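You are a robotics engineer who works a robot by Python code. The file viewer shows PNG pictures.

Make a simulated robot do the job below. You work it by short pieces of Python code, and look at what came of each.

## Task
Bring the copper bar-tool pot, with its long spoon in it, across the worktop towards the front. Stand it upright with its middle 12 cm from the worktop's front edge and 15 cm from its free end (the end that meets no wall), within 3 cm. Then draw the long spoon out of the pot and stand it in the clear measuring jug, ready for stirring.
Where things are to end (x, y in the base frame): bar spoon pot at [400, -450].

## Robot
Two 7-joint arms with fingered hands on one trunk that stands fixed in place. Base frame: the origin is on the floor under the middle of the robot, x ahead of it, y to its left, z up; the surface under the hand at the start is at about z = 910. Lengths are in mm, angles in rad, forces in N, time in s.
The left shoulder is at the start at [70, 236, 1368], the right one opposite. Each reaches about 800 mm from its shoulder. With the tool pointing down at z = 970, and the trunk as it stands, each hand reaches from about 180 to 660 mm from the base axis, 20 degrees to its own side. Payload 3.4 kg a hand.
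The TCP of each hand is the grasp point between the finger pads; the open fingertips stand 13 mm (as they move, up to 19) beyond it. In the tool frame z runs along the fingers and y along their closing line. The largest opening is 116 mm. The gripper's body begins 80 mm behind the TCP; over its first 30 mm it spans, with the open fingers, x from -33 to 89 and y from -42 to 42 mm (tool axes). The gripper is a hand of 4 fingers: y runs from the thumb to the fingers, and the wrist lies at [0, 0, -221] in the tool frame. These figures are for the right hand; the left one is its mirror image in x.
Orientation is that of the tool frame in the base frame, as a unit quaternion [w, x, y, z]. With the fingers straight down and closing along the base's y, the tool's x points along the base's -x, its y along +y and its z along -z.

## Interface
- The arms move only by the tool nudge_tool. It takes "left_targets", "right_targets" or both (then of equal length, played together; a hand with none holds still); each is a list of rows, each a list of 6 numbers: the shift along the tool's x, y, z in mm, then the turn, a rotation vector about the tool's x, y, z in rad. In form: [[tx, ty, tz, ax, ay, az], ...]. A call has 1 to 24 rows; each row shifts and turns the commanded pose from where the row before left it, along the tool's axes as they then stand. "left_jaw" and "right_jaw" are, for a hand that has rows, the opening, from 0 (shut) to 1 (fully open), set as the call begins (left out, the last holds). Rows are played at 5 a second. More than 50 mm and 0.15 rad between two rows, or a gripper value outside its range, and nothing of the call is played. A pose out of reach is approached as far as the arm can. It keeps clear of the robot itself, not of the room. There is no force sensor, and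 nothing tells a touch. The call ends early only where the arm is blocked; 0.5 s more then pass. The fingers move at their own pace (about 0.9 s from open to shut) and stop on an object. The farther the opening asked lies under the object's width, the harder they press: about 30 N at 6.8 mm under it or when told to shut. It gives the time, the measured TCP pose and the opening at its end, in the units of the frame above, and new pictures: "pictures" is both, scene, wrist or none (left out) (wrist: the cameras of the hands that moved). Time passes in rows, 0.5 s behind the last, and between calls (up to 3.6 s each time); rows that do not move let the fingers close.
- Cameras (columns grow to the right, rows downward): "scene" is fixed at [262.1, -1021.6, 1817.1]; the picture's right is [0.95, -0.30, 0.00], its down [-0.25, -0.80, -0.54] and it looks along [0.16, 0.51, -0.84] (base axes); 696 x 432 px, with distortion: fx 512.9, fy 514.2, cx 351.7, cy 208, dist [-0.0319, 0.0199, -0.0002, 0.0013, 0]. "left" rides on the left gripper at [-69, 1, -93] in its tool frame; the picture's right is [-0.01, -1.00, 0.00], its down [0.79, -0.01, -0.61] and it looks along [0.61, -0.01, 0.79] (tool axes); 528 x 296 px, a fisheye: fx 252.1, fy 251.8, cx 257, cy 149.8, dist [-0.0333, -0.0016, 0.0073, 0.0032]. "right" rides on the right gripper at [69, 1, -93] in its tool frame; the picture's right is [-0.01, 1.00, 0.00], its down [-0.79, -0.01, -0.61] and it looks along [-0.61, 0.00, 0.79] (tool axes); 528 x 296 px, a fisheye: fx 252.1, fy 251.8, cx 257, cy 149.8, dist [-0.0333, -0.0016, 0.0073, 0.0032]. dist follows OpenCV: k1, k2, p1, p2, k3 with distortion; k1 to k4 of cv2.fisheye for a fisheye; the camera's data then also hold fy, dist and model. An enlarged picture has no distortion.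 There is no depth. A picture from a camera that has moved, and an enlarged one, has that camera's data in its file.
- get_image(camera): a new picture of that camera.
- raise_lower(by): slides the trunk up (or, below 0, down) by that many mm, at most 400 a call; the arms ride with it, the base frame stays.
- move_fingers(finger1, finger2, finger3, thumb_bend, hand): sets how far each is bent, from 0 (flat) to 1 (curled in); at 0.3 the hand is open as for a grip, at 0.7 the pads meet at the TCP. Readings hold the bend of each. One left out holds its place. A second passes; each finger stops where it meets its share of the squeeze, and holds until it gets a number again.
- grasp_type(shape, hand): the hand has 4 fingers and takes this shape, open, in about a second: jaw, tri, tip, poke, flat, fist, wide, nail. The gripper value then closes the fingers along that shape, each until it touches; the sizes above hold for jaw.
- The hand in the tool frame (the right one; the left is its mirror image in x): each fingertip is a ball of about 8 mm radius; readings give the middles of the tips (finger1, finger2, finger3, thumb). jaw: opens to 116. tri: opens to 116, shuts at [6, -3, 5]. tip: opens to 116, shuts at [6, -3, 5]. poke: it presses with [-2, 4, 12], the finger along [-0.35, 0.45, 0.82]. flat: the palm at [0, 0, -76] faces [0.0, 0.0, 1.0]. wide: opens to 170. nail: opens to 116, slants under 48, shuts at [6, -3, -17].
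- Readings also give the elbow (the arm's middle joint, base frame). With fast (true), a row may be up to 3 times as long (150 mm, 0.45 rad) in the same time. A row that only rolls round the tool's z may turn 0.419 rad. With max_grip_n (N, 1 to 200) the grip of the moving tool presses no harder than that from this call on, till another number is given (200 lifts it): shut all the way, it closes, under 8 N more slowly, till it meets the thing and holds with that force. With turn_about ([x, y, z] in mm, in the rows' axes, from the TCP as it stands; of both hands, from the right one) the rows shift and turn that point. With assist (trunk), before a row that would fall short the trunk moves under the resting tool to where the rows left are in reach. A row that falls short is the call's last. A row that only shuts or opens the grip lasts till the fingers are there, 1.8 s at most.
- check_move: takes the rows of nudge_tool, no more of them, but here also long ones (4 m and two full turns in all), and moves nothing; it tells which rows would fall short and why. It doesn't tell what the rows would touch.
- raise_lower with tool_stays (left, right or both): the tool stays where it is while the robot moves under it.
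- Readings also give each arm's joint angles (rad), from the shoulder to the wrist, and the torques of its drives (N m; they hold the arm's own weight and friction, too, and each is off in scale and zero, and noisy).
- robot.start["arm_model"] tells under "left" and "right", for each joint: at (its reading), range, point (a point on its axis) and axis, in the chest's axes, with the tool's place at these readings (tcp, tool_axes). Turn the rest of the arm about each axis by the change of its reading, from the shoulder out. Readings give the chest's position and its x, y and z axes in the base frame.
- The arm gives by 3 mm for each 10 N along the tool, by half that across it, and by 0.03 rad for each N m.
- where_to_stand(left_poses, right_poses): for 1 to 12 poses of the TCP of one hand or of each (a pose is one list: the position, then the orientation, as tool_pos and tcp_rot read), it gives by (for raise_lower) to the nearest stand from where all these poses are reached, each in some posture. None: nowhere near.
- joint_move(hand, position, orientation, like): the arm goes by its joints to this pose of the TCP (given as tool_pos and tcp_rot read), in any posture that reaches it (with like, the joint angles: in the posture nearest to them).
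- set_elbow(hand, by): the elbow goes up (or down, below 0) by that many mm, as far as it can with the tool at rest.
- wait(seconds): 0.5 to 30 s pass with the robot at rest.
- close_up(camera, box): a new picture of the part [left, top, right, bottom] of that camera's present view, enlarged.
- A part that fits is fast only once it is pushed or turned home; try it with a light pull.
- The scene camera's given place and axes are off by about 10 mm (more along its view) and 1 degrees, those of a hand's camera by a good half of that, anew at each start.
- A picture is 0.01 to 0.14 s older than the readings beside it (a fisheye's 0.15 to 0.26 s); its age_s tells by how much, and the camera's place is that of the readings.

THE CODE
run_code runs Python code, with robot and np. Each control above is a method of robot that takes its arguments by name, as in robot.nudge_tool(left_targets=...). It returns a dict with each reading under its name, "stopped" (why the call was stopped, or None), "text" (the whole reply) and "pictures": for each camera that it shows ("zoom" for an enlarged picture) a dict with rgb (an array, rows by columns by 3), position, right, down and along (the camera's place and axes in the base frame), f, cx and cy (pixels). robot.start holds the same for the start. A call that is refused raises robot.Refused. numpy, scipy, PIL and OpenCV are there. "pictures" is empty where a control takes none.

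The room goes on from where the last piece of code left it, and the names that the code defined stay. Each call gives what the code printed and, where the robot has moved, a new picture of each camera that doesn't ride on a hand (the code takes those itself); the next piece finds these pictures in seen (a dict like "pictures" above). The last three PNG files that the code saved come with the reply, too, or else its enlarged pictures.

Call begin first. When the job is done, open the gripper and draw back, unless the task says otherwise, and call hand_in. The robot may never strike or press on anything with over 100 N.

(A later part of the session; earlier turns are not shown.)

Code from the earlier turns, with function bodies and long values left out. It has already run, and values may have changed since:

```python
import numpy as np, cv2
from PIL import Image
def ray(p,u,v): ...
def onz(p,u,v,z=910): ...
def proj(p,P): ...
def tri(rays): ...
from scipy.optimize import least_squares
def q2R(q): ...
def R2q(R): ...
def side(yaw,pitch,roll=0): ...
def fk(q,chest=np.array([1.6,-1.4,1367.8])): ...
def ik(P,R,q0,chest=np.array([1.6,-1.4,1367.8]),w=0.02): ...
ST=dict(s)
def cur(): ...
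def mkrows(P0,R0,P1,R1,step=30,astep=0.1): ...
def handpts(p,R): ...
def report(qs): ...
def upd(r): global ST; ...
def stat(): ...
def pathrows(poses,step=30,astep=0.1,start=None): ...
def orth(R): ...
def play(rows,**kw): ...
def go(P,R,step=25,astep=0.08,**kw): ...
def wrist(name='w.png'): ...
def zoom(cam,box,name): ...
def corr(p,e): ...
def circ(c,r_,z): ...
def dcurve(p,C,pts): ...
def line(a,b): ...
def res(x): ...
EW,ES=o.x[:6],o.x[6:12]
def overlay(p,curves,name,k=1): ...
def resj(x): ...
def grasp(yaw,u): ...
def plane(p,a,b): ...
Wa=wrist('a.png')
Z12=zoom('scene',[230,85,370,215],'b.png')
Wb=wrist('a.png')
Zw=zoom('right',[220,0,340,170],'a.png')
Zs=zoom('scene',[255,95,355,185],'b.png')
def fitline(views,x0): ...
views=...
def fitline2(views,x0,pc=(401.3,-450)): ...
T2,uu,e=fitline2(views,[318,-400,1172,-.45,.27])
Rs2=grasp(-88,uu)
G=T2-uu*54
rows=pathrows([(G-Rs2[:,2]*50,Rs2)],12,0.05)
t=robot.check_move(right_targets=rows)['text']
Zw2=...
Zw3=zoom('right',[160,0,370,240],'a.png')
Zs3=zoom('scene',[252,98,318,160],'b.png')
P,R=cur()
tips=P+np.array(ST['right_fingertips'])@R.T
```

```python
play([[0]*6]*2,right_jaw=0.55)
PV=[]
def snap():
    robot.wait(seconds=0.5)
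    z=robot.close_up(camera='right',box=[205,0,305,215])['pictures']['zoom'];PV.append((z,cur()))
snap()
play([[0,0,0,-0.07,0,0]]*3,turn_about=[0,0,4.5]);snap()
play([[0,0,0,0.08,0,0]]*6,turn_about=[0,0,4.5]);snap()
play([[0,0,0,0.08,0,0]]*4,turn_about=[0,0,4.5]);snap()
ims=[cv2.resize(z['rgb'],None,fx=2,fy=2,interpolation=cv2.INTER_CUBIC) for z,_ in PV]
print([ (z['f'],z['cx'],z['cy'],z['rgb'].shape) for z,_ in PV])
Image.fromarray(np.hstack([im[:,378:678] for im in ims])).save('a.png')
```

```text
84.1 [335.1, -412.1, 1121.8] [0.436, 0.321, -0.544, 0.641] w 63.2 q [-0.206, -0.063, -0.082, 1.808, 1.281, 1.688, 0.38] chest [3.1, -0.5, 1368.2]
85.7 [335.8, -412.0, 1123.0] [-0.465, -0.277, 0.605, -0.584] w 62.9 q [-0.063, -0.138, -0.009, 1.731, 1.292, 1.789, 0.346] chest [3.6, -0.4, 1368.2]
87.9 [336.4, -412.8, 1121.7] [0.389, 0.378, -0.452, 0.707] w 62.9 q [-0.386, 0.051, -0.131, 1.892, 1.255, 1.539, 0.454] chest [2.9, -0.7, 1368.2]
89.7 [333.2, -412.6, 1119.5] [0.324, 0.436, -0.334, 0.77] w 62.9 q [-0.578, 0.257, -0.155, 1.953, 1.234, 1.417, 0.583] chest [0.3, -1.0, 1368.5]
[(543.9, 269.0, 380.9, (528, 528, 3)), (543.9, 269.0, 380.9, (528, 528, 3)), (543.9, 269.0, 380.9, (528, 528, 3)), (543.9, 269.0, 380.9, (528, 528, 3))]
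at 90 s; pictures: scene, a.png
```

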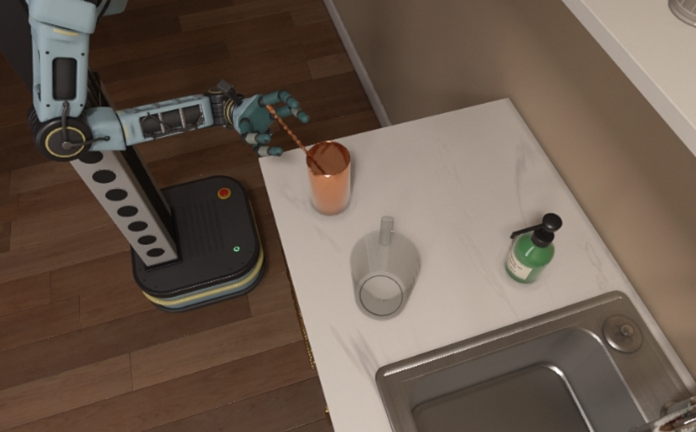

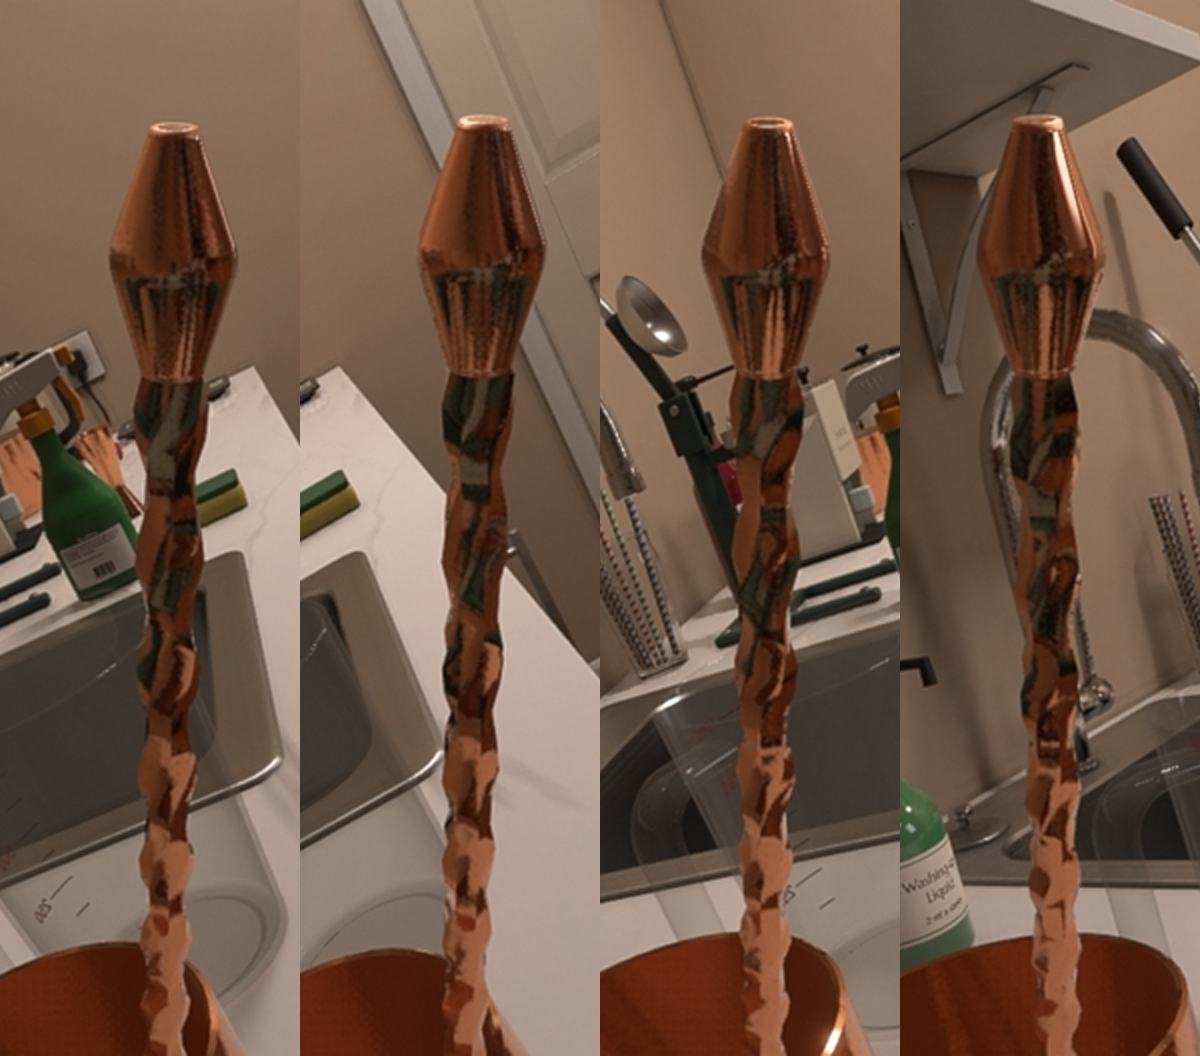

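```python
pk=[[(174,127),(173.5,262),(170.5,377),(167,870),(166,940)],[(183,121),(182.5,258),(179,373),(170,870),(169,940)],[(168,122),(165.5,260),(165.5,376),(166,870),(166,940)],[(138,121),(141,260),(145,376),(153,870),(155,950)]]
VW=[(z,[((a+378+.5)/2-.5,(b+.5)/2-.5) for a,b in p_],0.4) for (z,_),p_ in zip(PV,pk)]
VW+=[(Zw2,[(241,56),(241.5,96),(240.5,133),(241,370)],0.6),(Zw,[(257,63),(257,152),(259,300),(261,440)],0.7),
     (Wa,[(401/2-.25,163/2-.25),(445/2-.25,320/2-.25),(494/2-.25,462/2-.25)],0.8)]
def ff(x,use_scene=True):
    e=x[:6];T=x[6:9];uu=np.array([x[9],x[10],1.]);uu/=np.linalg.norm(uu)
    o=list((e-EW)/np.array([2,2,3,.4,.4,.4]))
    for c,pts,sg in VW:
        c=corr(c,e);o_,d=ray(c,*pts[0]);o+=list(np.cross(T-o_,d)/sg/1.5)
        for p_ in pts[1:]:
            o_,d=ray(c,*p_);n=np.cross(d,uu);o.append((T-o_)@n/np.linalg.norm(n)/sg/1.5)
    if use_scene:
        c=corr(Zs3,ES);o_,d=ray(c,445/2-x[11],98/2-x[12]);o+=list(np.cross(T-o_,d)/.5)
        o_,d=ray(c,1010/2-x[11],780/2-x[12]);n=np.cross(d,uu);o.append((T-o_)@n/np.linalg.norm(n)/.5)
    o+=[(x[11]-4.5)/2,(x[12]-5)/2]
    return np.array(o)
for us in(False,True):
    o=least_squares(ff,np.r_[EW,T2,-.46,.24,4,5],args=(us,));x=o.x
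    T3=x[6:9];u3=np.array([x[9],x[10],1.]);u3/=np.linalg.norm(u3)
    print(x[:6],T3,u3,x[11:],np.abs(o.fun).max().round(1),np.sqrt(np.diag(np.linalg.inv(o.jac.T@o.jac))))
    for _,(P,R) in PV:
        Tt=R.T@(T3-P);ut=R.T@u3;print('  ',Tt,[ (Tt+ut*(xx-Tt[0])/ut[0]).round(1) for xx in(19,-19)])
    for z in(1048,914):
        Q_=T3-u3*(T3[2]-z)/u3[2];print(Q_,np.linalg.norm(Q_[:2]-[401,-450]))
```

```text
[ 0.652  5.168 -4.779 -0.445  0.908  0.572] [ 308.383 -402.159 1169.234] [-0.421  0.235  0.876] [4.5 5. ] 1.7 [1.64  1.644 2.477 0.325 0.309 0.346 1.895 0.855 2.059 0.01  0.012 2.
 2.   ]
   [55.16   4.183  1.546] [array([19. ,  3.8,  2.5]), array([-19. ,   3.4,   3.5])]
   [54.37   4.937  2.362] [array([19. ,  4.4,  3.3]), array([-19. ,   3.8,   4.2])]
   [55.916  5.537 -0.604] [array([19. ,  5.3,  0.5]), array([-19. ,   5.1,   1.7])]
   [56.512  2.167  0.094] [array([19. ,  2.3,  1.3]), array([-19. ,   2.4,   2.5])]
[ 366.684 -434.687 1048.   ] 37.578008599817586
[ 431.123 -470.64   914.   ] 36.51540281757427
[-1.512  4.826 -5.724 -0.481  0.98   0.278] [ 310.28  -401.353 1170.827] [-0.416  0.238  0.878] [4.882 4.415] 1.9 [0.731 1.17  1.708 0.319 0.233 0.262 0.642 0.551 0.838 0.006 0.012 1.941
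 1.938]
   [55.956  1.773  0.96 ] [array([19. ,  1.6,  2.1]), array([-19. ,   1.4,   3.2])]
   [55.164  2.689  1.313] [array([19. ,  2.3,  2.4]), array([-19. ,   1.9,   3.5])]
   [56.719  3.06  -0.526] [array([19. ,  3.1,  0.7]), array([-19. ,   3.1,   1.9])]
   [57.318 -0.159  0.946] [array([19. ,  0.2,  2.2]), array([-19. ,   0.6,   3.3])]
[ 368.468 -434.719 1048.   ] 35.94196337047485
[ 431.95 -471.12  914.  ] 37.46927528678563
at 90 s; pictures: none, as the robot has not moved
```

```python
EW=x[:6].copy()
Rs3=grasp(-89,u3);G3=T3-u3*52-Rs3[:,2]*4.7
go(G3,Rs3,10,0.07)
def where():
    P,R=cur();Tt=R.T@(T3-P);ut=R.T@u3;print('rod at pairs',[ (Tt+ut*(xx-Tt[0])/ut[0]).round(1) for xx in(19,-19)])
where()
go(G3,Rs3,10,0.07,right_jaw=0.15);where()
play([[0]*6]*2);where()
print(ST['right_fingertips'])
Zw3=zoom('right',[160,0,370,240],'a.png')
Zs3=zoom('scene',[252,98,318,160],'b.png')
Image.fromarray(Zs3['rgb']).resize((1392,868),Image.BICUBIC).save('b.png')
Image.fromarray(Zw3['rgb']).resize((1056,1056),Image.BICUBIC).save('a.png')
```

```text
92.5 [331.6, -409.2, 1125.7] [0.442, 0.307, -0.541, 0.647] w 62.9 q [-0.201, -0.08, -0.073, 1.798, 1.244, 1.696, 0.394] chest [2.4, -1.5, 1368.1]
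rod at pairs [array([19. , -0.1,  4.3]), array([-19. ,   0.2,   4.3])]
93.3 [331.5, -409.7, 1123.5] [0.445, 0.306, -0.543, 0.643] w 24.1 q [-0.192, -0.082, -0.068, 1.785, 1.246, 1.702, 0.396] chest [2.3, -1.5, 1368.1]
rod at pairs [array([19. , -1. ,  4.3]), array([-19. ,  -1. ,   4.2])]
94.2 [331.6, -409.6, 1123.4] [0.445, 0.306, -0.543, 0.643] w 18.0 q [-0.192, -0.082, -0.068, 1.785, 1.246, 1.702, 0.396] chest [2.4, -1.5, 1368.1]
rod at pairs [array([19. , -1. ,  4.4]), array([-19. ,  -1. ,   4.4])]
[[18.9, 17.4, 4.9], [-18.9, 16.5, 4.8], [-19.3, -17.0, 5.0], [18.3, -16.6, 4.7]]
a.png (528, 528, 3)
b.png (434, 696, 3)
at 94 s; pictures: scene, b.png, a.png
```

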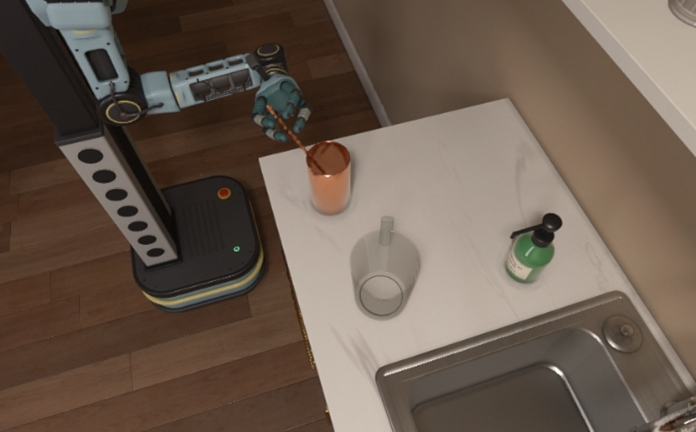

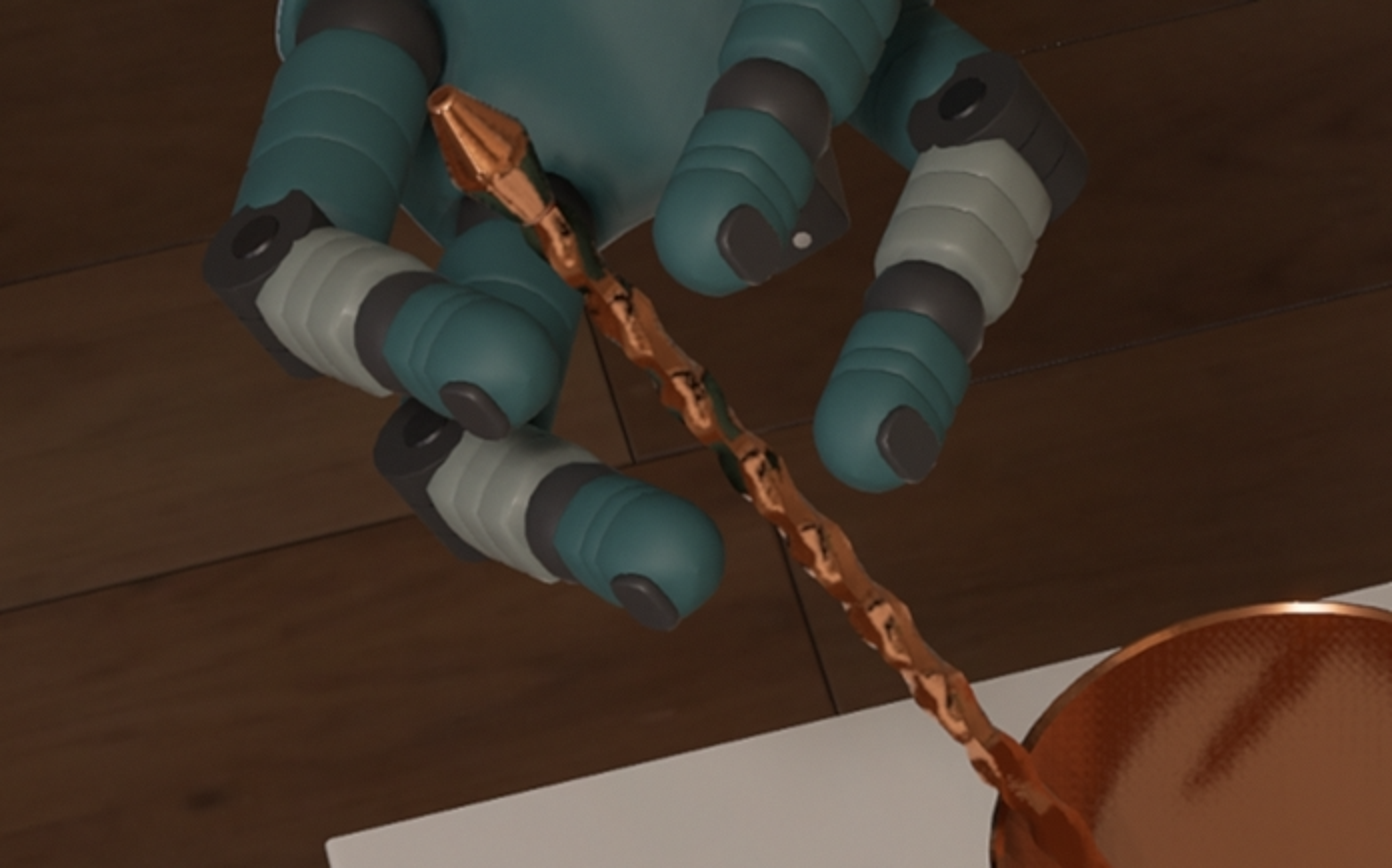

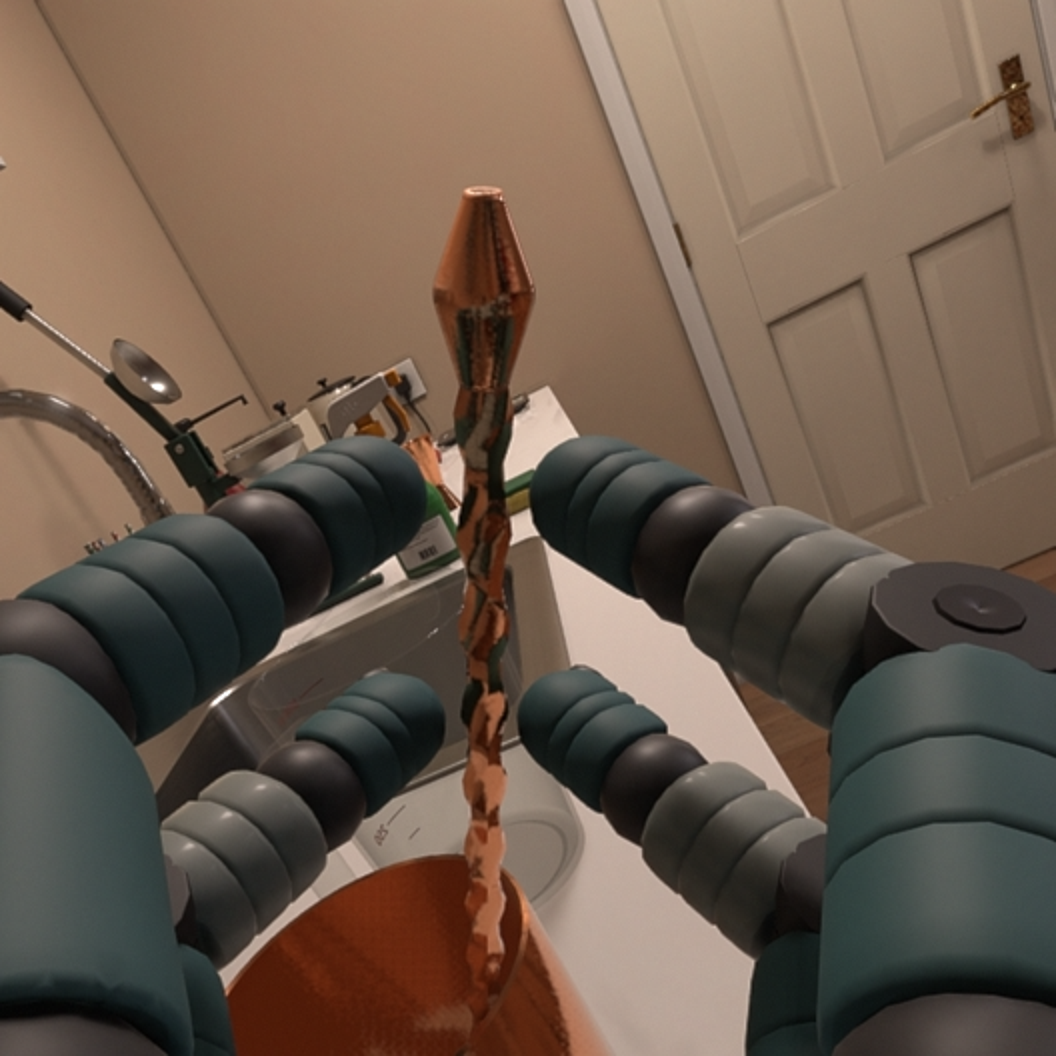

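```python
play([[0]*6]*3,right_jaw=0.0,max_grip_n=5)
print(ST['right_fingertips'],ST['right_bend'])
play([[2,0,0,0,0,0]]*2)
ims=[];ims2=[]
for i in range(4):
    if i: upd(robot.wait(seconds=3))
    print(ST['clock'],ST['right_grip_width'],ST['right_fingertips'])
    ims.append(robot.close_up(camera='right',box=[205,0,305,215])['pictures']['zoom']['rgb'])
    ims2.append(robot.close_up(camera='scene',box=[252,98,318,160])['pictures']['zoom']['rgb'])
Image.fromarray(np.hstack([cv2.resize(im,None,fx=2,fy=2,interpolation=cv2.INTER_CUBIC)[:,378:678] for im in ims])).save('a.png')
Image.fromarray(np.vstack([np.hstack(ims2[:2]),np.hstack(ims2[2:])])).save('b.png')
```

```text
96.0 [331.7, -410.0, 1123.5] [0.445, 0.306, -0.543, 0.643] w 1.2 q [-0.19, -0.082, -0.068, 1.785, 1.246, 1.702, 0.396] chest [2.5, -1.7, 1368.1]
[[18.8, 4.8, 2.4], [-18.8, 2.0, 1.7], [-19.1, -4.8, 3.3], [18.9, -6.8, 2.8]] [0.72, 0.73, 0.72, 0.69]
96.9 [331.3, -408.3, 1128.2] [0.444, 0.306, -0.543, 0.643] w 0.8 q [-0.199, -0.086, -0.073, 1.803, 1.241, 1.702, 0.386] chest [2.5, -1.7, 1368.1]
96.9 0.8 [[18.6, 5.8, 4.7], [-19.1, 1.9, 2.4], [-19.1, -4.8, 3.3], [18.9, -6.8, 2.8]]
99.9 0.8 [[18.6, 5.8, 4.7], [-19.1, 1.9, 2.4], [-19.1, -4.8, 3.3], [18.9, -6.8, 2.8]]
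102.9 0.8 [[18.6, 5.8, 4.7], [-19.1, 1.9, 2.4], [-19.1, -4.8, 3.3], [18.9, -6.8, 2.8]]
105.9 0.8 [[18.6, 5.8, 4.7], [-19.1, 1.9, 2.4], [-19.1, -4.8, 3.3], [18.9, -6.8, 2.8]]
at 106 s; pictures: scene, a.png, b.png
```

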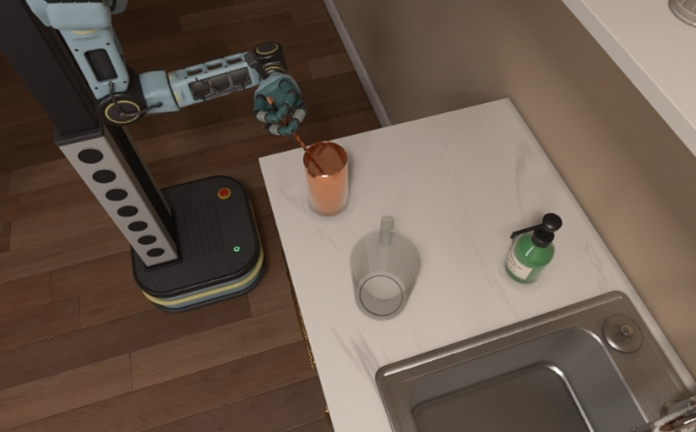

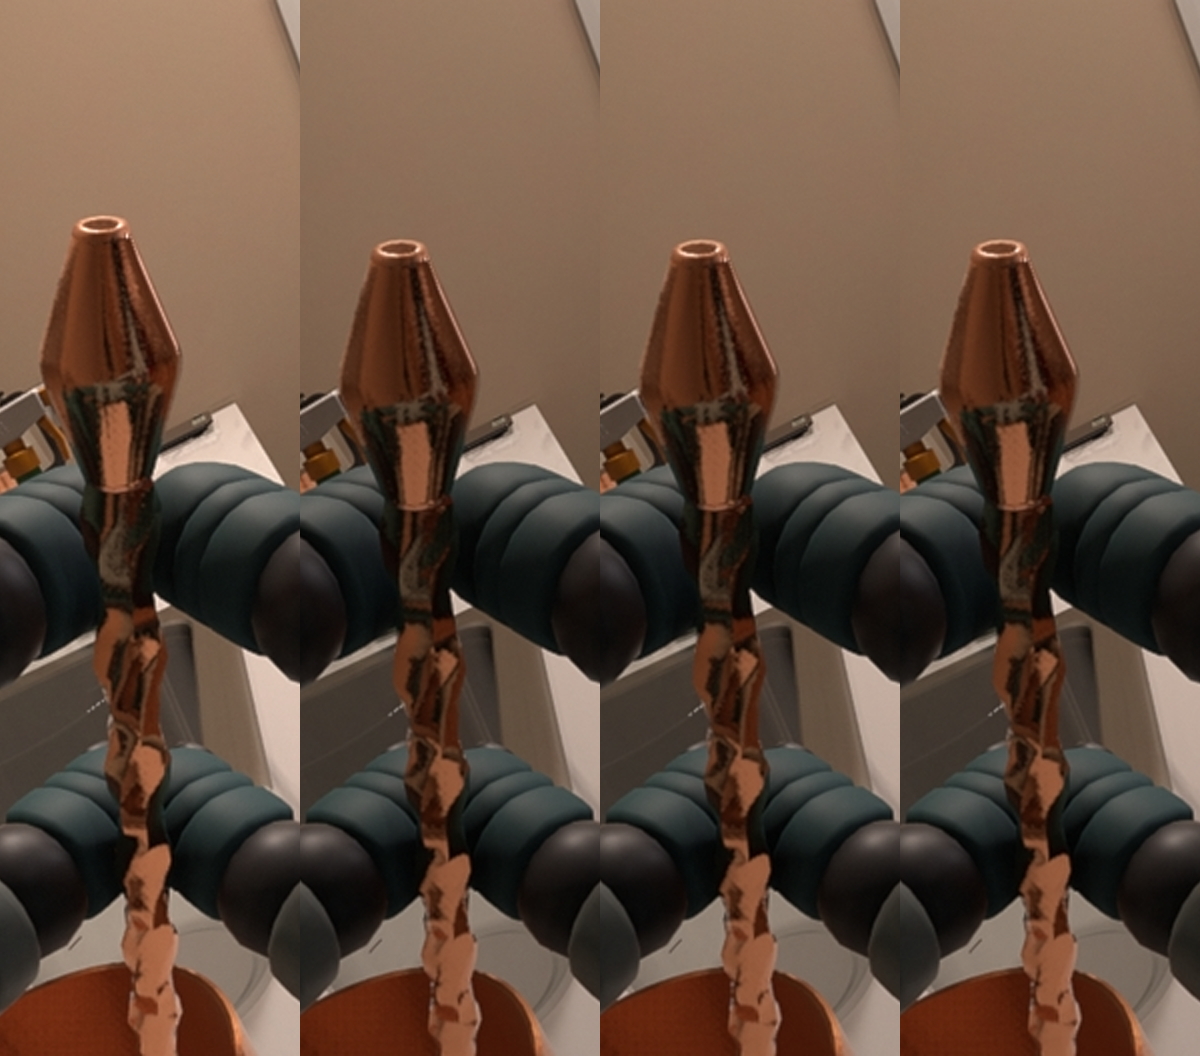

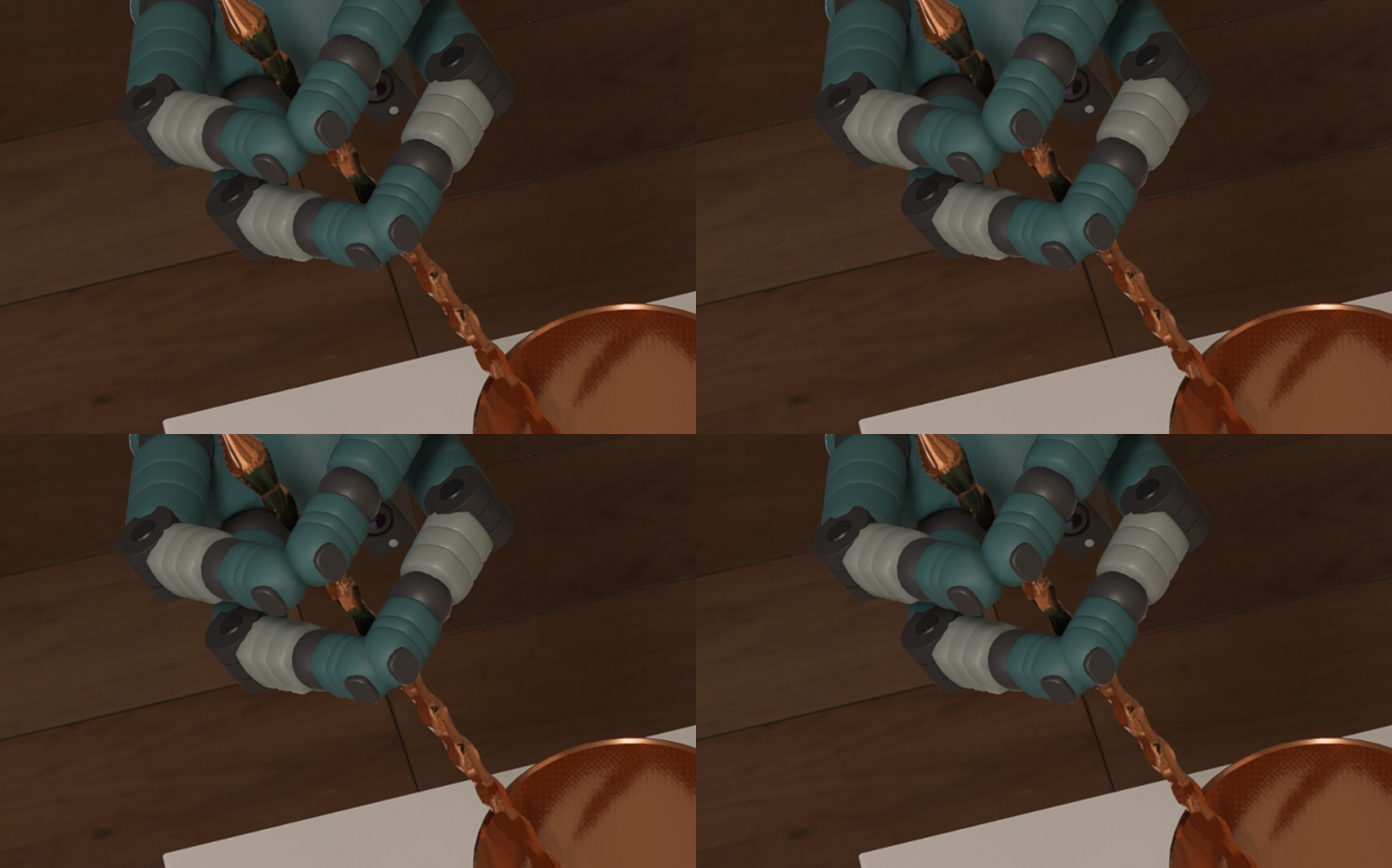

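```python
play([[0]*6]*3,right_jaw=0.45)
play([[0,0,-10,0,0,0]]*6)
Zs4=zoom('scene',[230,85,370,215],'b.png')
overlay(corr(Zs4,ES),[circ((400,-450),41,1048.4)[::10],circ((400,-450),40.2,910)[::10]],'b.png',2)
def ty():
    t=np.array(ST['right_fingertips']);print('   t',ST['clock'],'w',ST['right_grip_width'],'y',t[:,1],'z',t[:,2],ST['right_bend'])
ims=[]
def gp(): ims.append(robot.close_up(camera='right',box=[215,70,300,190])['pictures']['zoom']['rgb'][:,130:400])
for w in (14,9,4,9,3):
    upd(robot.nudge_tool(right_targets=[[0]*6],right_jaw=w/116));print(w);ty()
    upd(robot.wait(seconds=1));ty();upd(robot.wait(seconds=1));ty();gp()
for b in (0.62,0.66,0.68,0.69,0.70):
    upd(robot.move_fingers(finger1=b,finger2=b,finger3=b,thumb_bend=b,hand='right'));print(b);ty()
    upd(robot.wait(seconds=1));ty();gp()
Image.fromarray(np.vstack([np.hstack(ims[:5]),np.hstack(ims[5:])])).save('a.png')
```

```text
107.2 [331.2, -408.0, 1128.4] [0.445, 0.306, -0.543, 0.643] w 52.0 q [-0.199, -0.086, -0.073, 1.803, 1.241, 1.702, 0.384] chest [2.4, -1.5, 1368.1]
109.1 [336.6, -349.8, 1114.3] [0.445, 0.306, -0.543, 0.643] w 52.0 q [-0.161, -0.164, -0.178, 1.689, 1.154, 1.815, 0.414] chest [2.5, -1.3, 1368.0]
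b.png (434, 696, 3)
14
   t 110.7 w 16.2 y [ 15.1  15.1 -14.3 -15. ] z [3.7 4.1 4.4 4.5] [0.65, 0.65, 0.65, 0.64]
   t 111.7 w 16.0 y [ 15.1  15.1 -15.6 -15. ] z [3.7 4.1 5.  4.5] [0.65, 0.65, 0.65, 0.64]
   t 112.7 w 16.0 y [ 15.1  15.1 -15.6 -15. ] z [3.7 4.1 5.  4.5] [0.65, 0.65, 0.65, 0.64]
9
   t 114.2 w 8.5 y [ 6.6  6.5 -5.8 -8.9] z [1.9 1.7 2.8 3. ] [0.72, 0.71, 0.71, 0.67]
   t 115.2 w 10.2 y [ 11.9  12.7 -12.2 -11.9] z [4.7 4.  3.9 4.3] [0.67, 0.67, 0.67, 0.66]
   t 116.2 w 10.2 y [ 11.9  12.7 -12.2 -11.9] z [4.7 4.  3.9 4.3] [0.67, 0.67, 0.67, 0.66]
4
   t 117.4 w 5.2 y [ 4.7  5.8 -6.9 -7.9] z [2.6 2.3 3.8 3.4] [0.72, 0.71, 0.71, 0.68]
   t 118.4 w 4.0 y [10.5 10.  -9.6 -9.8] z [4.7 5.4 3.8 5.5] [0.69, 0.69, 0.69, 0.68]
   t 119.4 w 4.0 y [10.5 10.  -9.6 -9.8] z [4.7 5.4 3.8 5.5] [0.69, 0.69, 0.69, 0.68]
9
   t 120.0 w 8.4 y [ 11.4  11.6 -11.6 -12.3] z [4.7 5.5 5.1 5.2] [0.67, 0.67, 0.67, 0.67]
   t 121.0 w 8.5 y [ 12.7  11.6 -11.6 -12.3] z [5.4 5.5 5.1 5.2] [0.67, 0.67, 0.67, 0.67]
   t 122.0 w 8.5 y [ 12.7  11.6 -11.6 -12.3] z [5.4 5.5 5.1 5.2] [0.67, 0.67, 0.67, 0.67]
3
   t 123.3 w 3.9 y [ 5.9  6.8 -6.3 -6.7] z [2.9 3.2 3.1 4.6] [0.71, 0.71, 0.71, 0.69]
   t 124.3 w 2.9 y [10.   9.  -9.2 -9.5] z [5.  4.  5.3 4.5] [0.69, 0.7, 0.69, 0.69]
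   t 125.3 w 2.9 y [10.   9.  -9.2 -9.5] z [5.  4.  5.3 4.5] [0.69, 0.7, 0.69, 0.69]
0.62
   t 126.6 w 18.0 y [ 14.7  13.9 -14.9 -17.5] z [5.7 5.1 5.8 4.9] [0.65, 0.66, 0.65, 0.64]
   t 127.6 w 23.9 y [ 18.9  18.3 -18.5 -20.2] z [5.4 5.5 5.  5.2] [0.62, 0.62, 0.62, 0.62]
0.66
   t 128.7 w 12.9 y [ 14.   14.9 -14.7 -13.9] z [5.3 4.7 5.  5.2] [0.66, 0.65, 0.65, 0.66]
   t 129.7 w 12.8 y [ 14.   14.2 -14.5 -13.9] z [5.3 5.1 4.8 5.2] [0.66, 0.66, 0.66, 0.66]
0.68
   t 130.6 w 6.9 y [ 10.9  10.4 -11.  -11.1] z [4.7 4.8 5.5 5.2] [0.68, 0.68, 0.68, 0.68]
   t 131.6 w 6.5 y [ 10.9  11.1 -11.  -11.1] z [4.7 3.7 5.5 5.2] [0.68, 0.68, 0.68, 0.68]
0.69
   t 132.5 w 4.8 y [ 11.1   8.8  -9.2 -10.3] z [4.7 3.6 3.9 5. ] [0.69, 0.69, 0.69, 0.69]
   t 133.5 w 4.8 y [ 11.1   8.8  -9.2 -10.3] z [4.7 3.6 3.9 5. ] [0.69, 0.69, 0.69, 0.69]
0.7
   t 134.4 w 1.1 y [ 7.5  8.7 -7.7 -7.5] z [4.9 3.7 5.1 5. ] [0.7, 0.7, 0.7, 0.7]
   t 135.4 w 1.1 y [ 7.5  8.7 -7.7 -7.5] z [4.9 3.7 5.1 5. ] [0.7, 0.7, 0.7, 0.7]
at 135 s; pictures: scene, b.png, a.png
```

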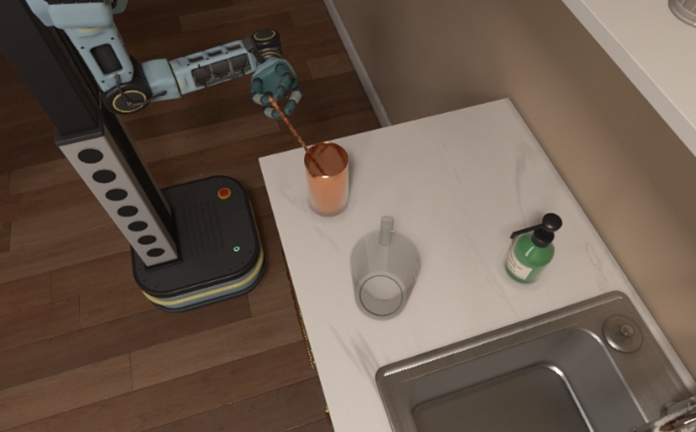

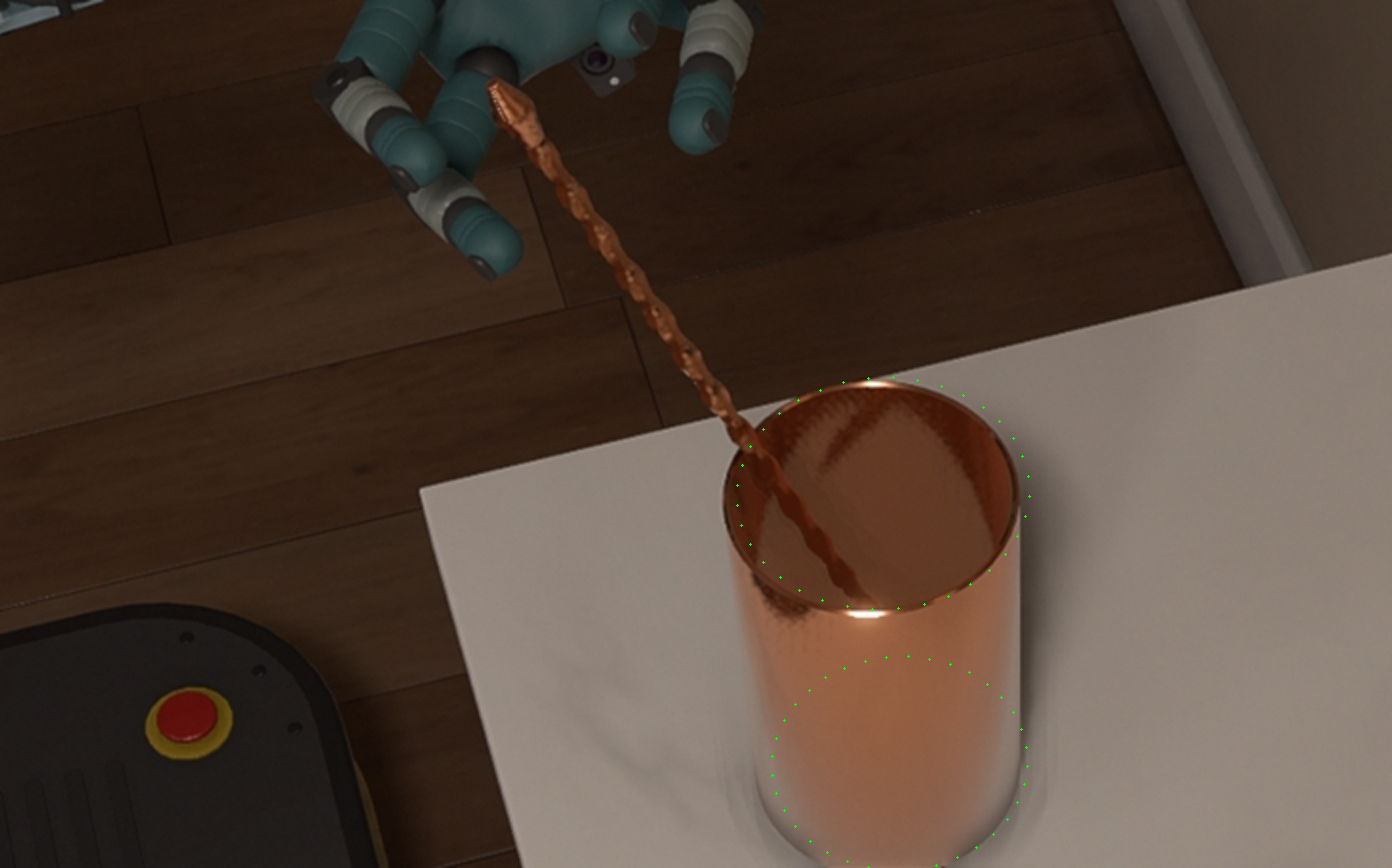

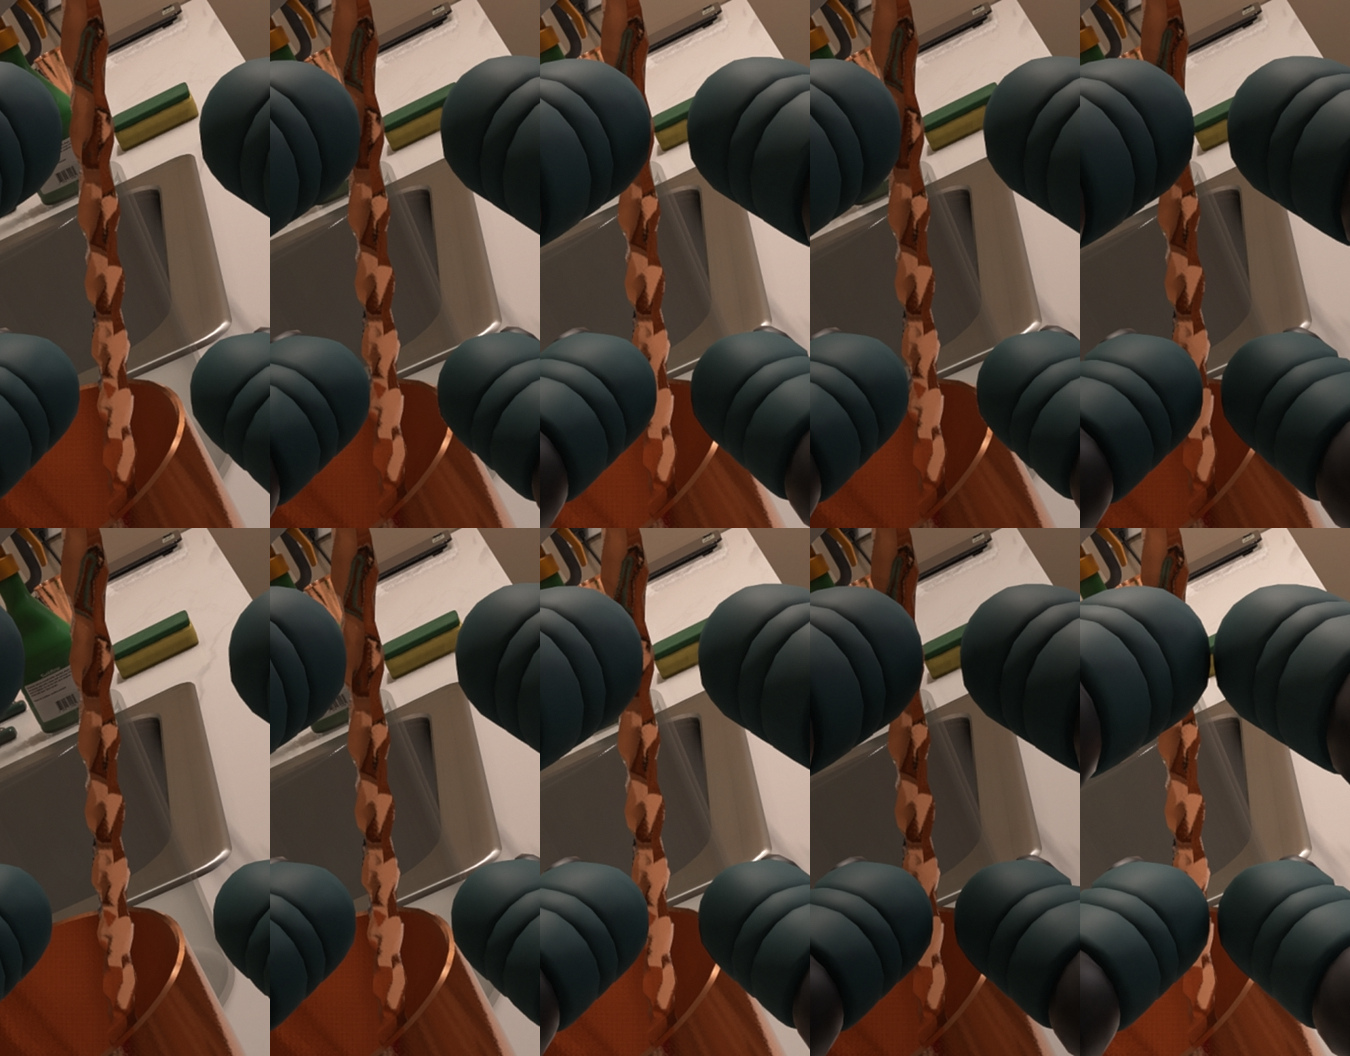

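```python
upd(robot.move_fingers(finger1=.48,finger2=.48,finger3=.48,thumb_bend=.48,hand='right'))
upd(robot.wait(seconds=0.5))
Zw5=zoom('right',[205,0,305,215],'a.png')
Image.fromarray(cv2.resize(Zw5['rgb'],None,fx=2,fy=2,interpolation=cv2.INTER_CUBIC)).save('a.png')
Zs5=zoom('scene',[255,85,355,185],'b.png')
Image.fromarray(cv2.resize(Zs5['rgb'],None,fx=2,fy=2,interpolation=cv2.INTER_CUBIC)).save('b.png')
```

```text
a.png (528, 528, 3)
b.png (434, 696, 3)
at 137 s; pictures: scene, a.png, b.png
```

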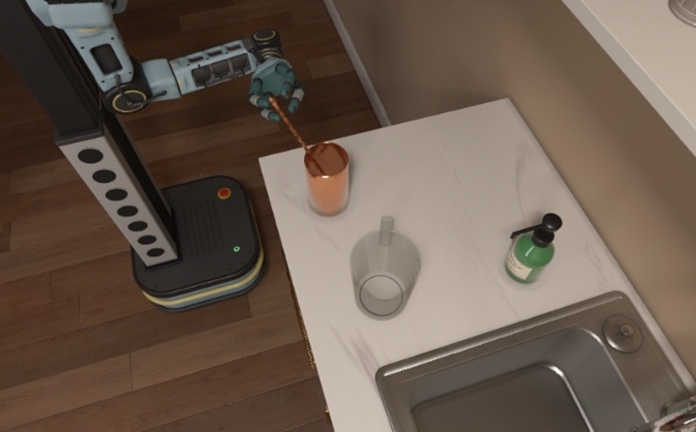

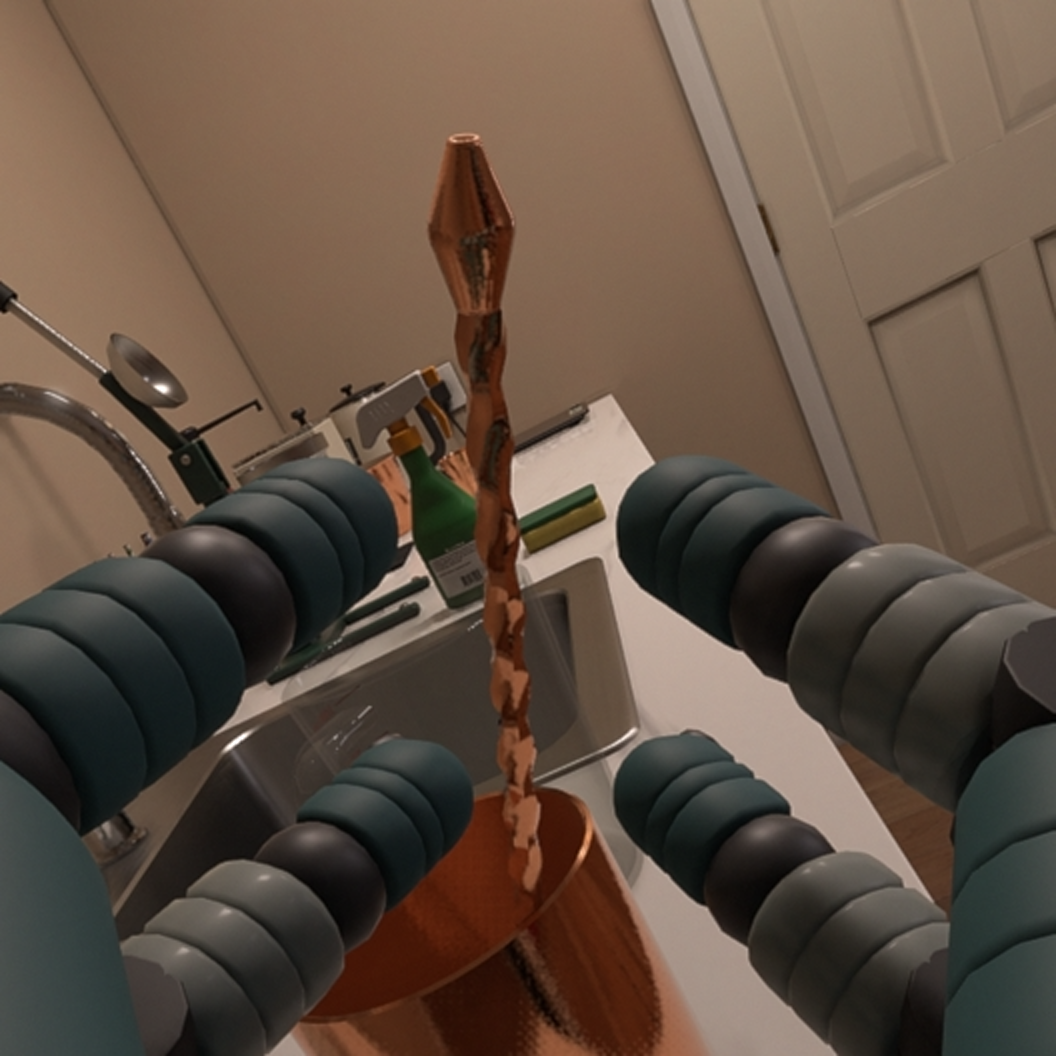

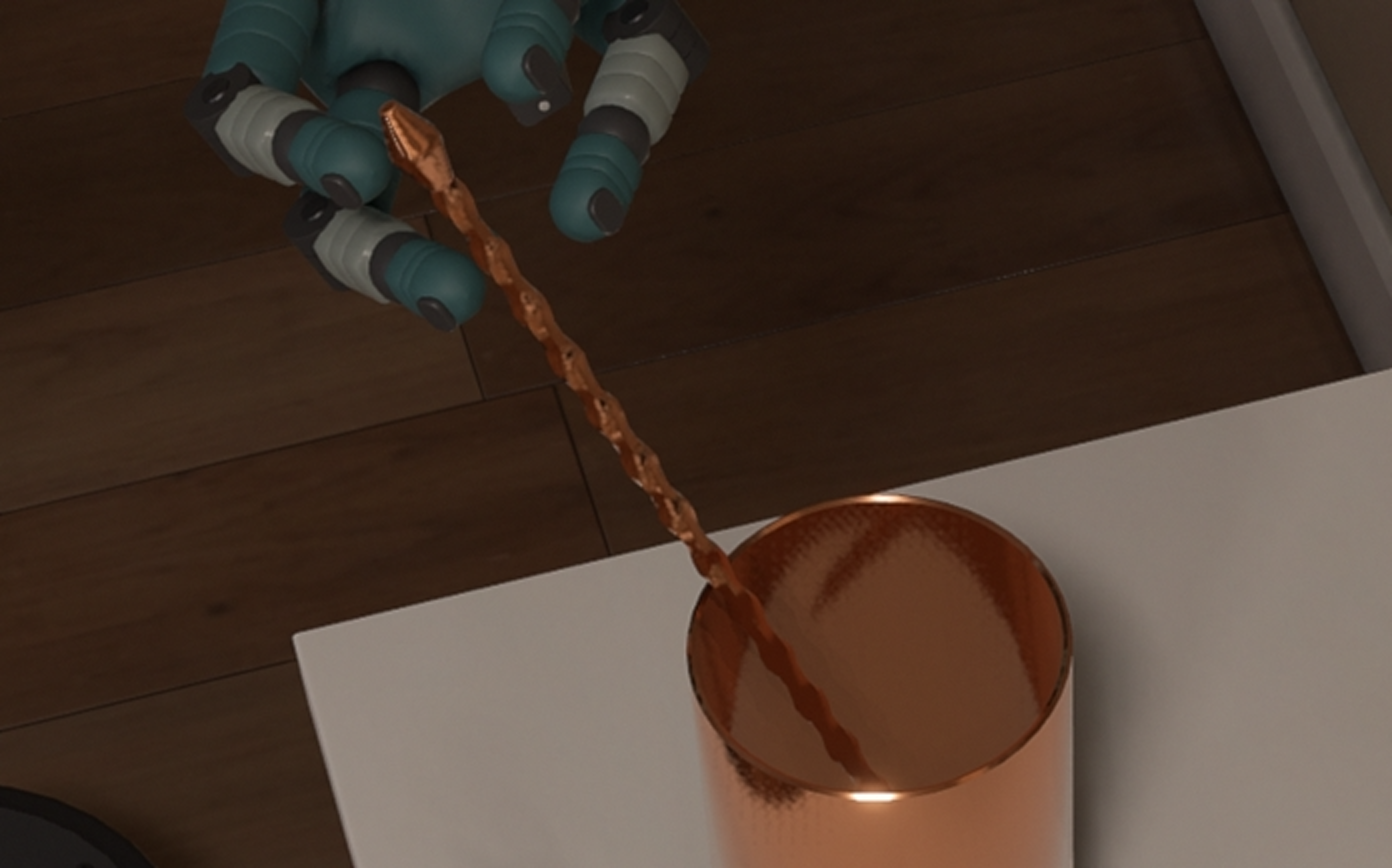

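```python
def h2(a,b): return ((a+.5)/2-.5,(b+.5)/2-.5)
SOFF=np.array([4.88,4.4])/3581.9   # local angular offset of the scene camera near the hand
def csl(z):
    c=corr(z,ES);c['cx']=c['cx']+SOFF[0]*c['f'];c['cy']=c['cy']+SOFF[1]*c['f'];return c
views=[(corr(Zw5,EW),h2(464,139),[h2(464,139),h2(471,230),h2(478,312),h2(511,690),h2(526,870)]),(csl(Zs5),h2(391,108),[h2(391,108),h2(441,182),h2(720,572),h2(864,775)])]
T4,u4,e=fitline2(views,[318,-390,1172,-.4,.3],pc=(395.5,-449));print(T4,u4,e.round(1))
for z in(1048,914):
    Q_=T4-u4*(T4[2]-z)/u4[2];print(Q_)
Rs4=grasp(-90,u4);G4=T4-u4*54-Rs4[:,2]*5;print(Rs4,G4)
upd(robot.wait(seconds=1));ty()
P,R=cur();print('rod top in tool',R.T@(T4-P))
rows=pathrows([(G4-Rs4[:,2]*30,Rs4),(G4,Rs4)],8,0.05)
t=robot.check_move(right_targets=rows)['text'];print(t)
if 'every row' in t and ST['right_grip_width']>40:
    play(rows)
    PV=[];snap()
    play([[0,0,0,0.08,0,0]]*4,turn_about=[0,0,4.5]);snap()
    play([[0,0,0,0.08,0,0]]*4,turn_about=[0,0,4.5]);snap()
    play([[0,0,0,-0.08,0,0]]*8,turn_about=[0,0,4.5]);snap()
    ims=[cv2.resize(z['rgb'],None,fx=2,fy=2,interpolation=cv2.INTER_CUBIC) for z,_ in PV]
    Image.fromarray(np.hstack([im[:,378:678] for im in ims])).save('a.png')
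```

```text
[ 317.579 -384.143 1171.159] [-0.366  0.286  0.886] [-0.5 -0.1 -0.4 -0.2 -0.2 -0.2 -0.2 -0.2 -0.4 -0.5 -0.5 -0.5 -0.2 -0.2
 -0.  -0.2 -0.4]
[ 368.507 -423.856 1048.   ]
[ 423.918 -467.065  914.   ]
[[-0.366 -0.924 -0.109]
 [ 0.286 -0.    -0.958]
 [ 0.886 -0.382  0.264]] [ 337.9   -394.773 1122.015]
   t 138.3 w 50.5 y [ 27.6  27.1 -24.9 -38.7] z [4.8 4.6 5.8 5.2] [0.57, 0.57, 0.58, 0.49]
rod top in tool [49.48  -6.707 47.608]
every row is in reach
right fingertips at the last pose, as now bent (base frame): [[305.0, -394.0, 1130.0], [319.0, -405.0, 1096.0], [367.0, -406.0, 1116.0], [366.0, -394.0, 1155.0]]
140.4 [337.0, -393.8, 1123.5] [0.473, 0.307, -0.525, 0.637] w 64.6 q [-0.155, -0.103, -0.086, 1.716, 1.19, 1.745, 0.361] chest [2.4, -1.5, 1368.0]
142.1 [337.1, -395.6, 1120.4] [0.419, 0.377, -0.419, 0.712] w 64.5 q [-0.363, 0.049, -0.169, 1.826, 1.183, 1.588, 0.419] chest [2.6, -0.5, 1368.3]
143.9 [335.0, -396.8, 1121.8] [0.354, 0.439, -0.299, 0.77] w 64.5 q [-0.559, 0.239, -0.187, 1.916, 1.162, 1.438, 0.517] chest [2.6, -0.7, 1368.3]
146.6 [337.4, -395.0, 1122.3] [0.473, 0.306, -0.523, 0.639] w 64.5 q [-0.157, -0.089, -0.094, 1.71, 1.197, 1.756, 0.363] chest [3.3, 0.2, 1368.8]
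at 147 s; pictures: scene, a.png
```

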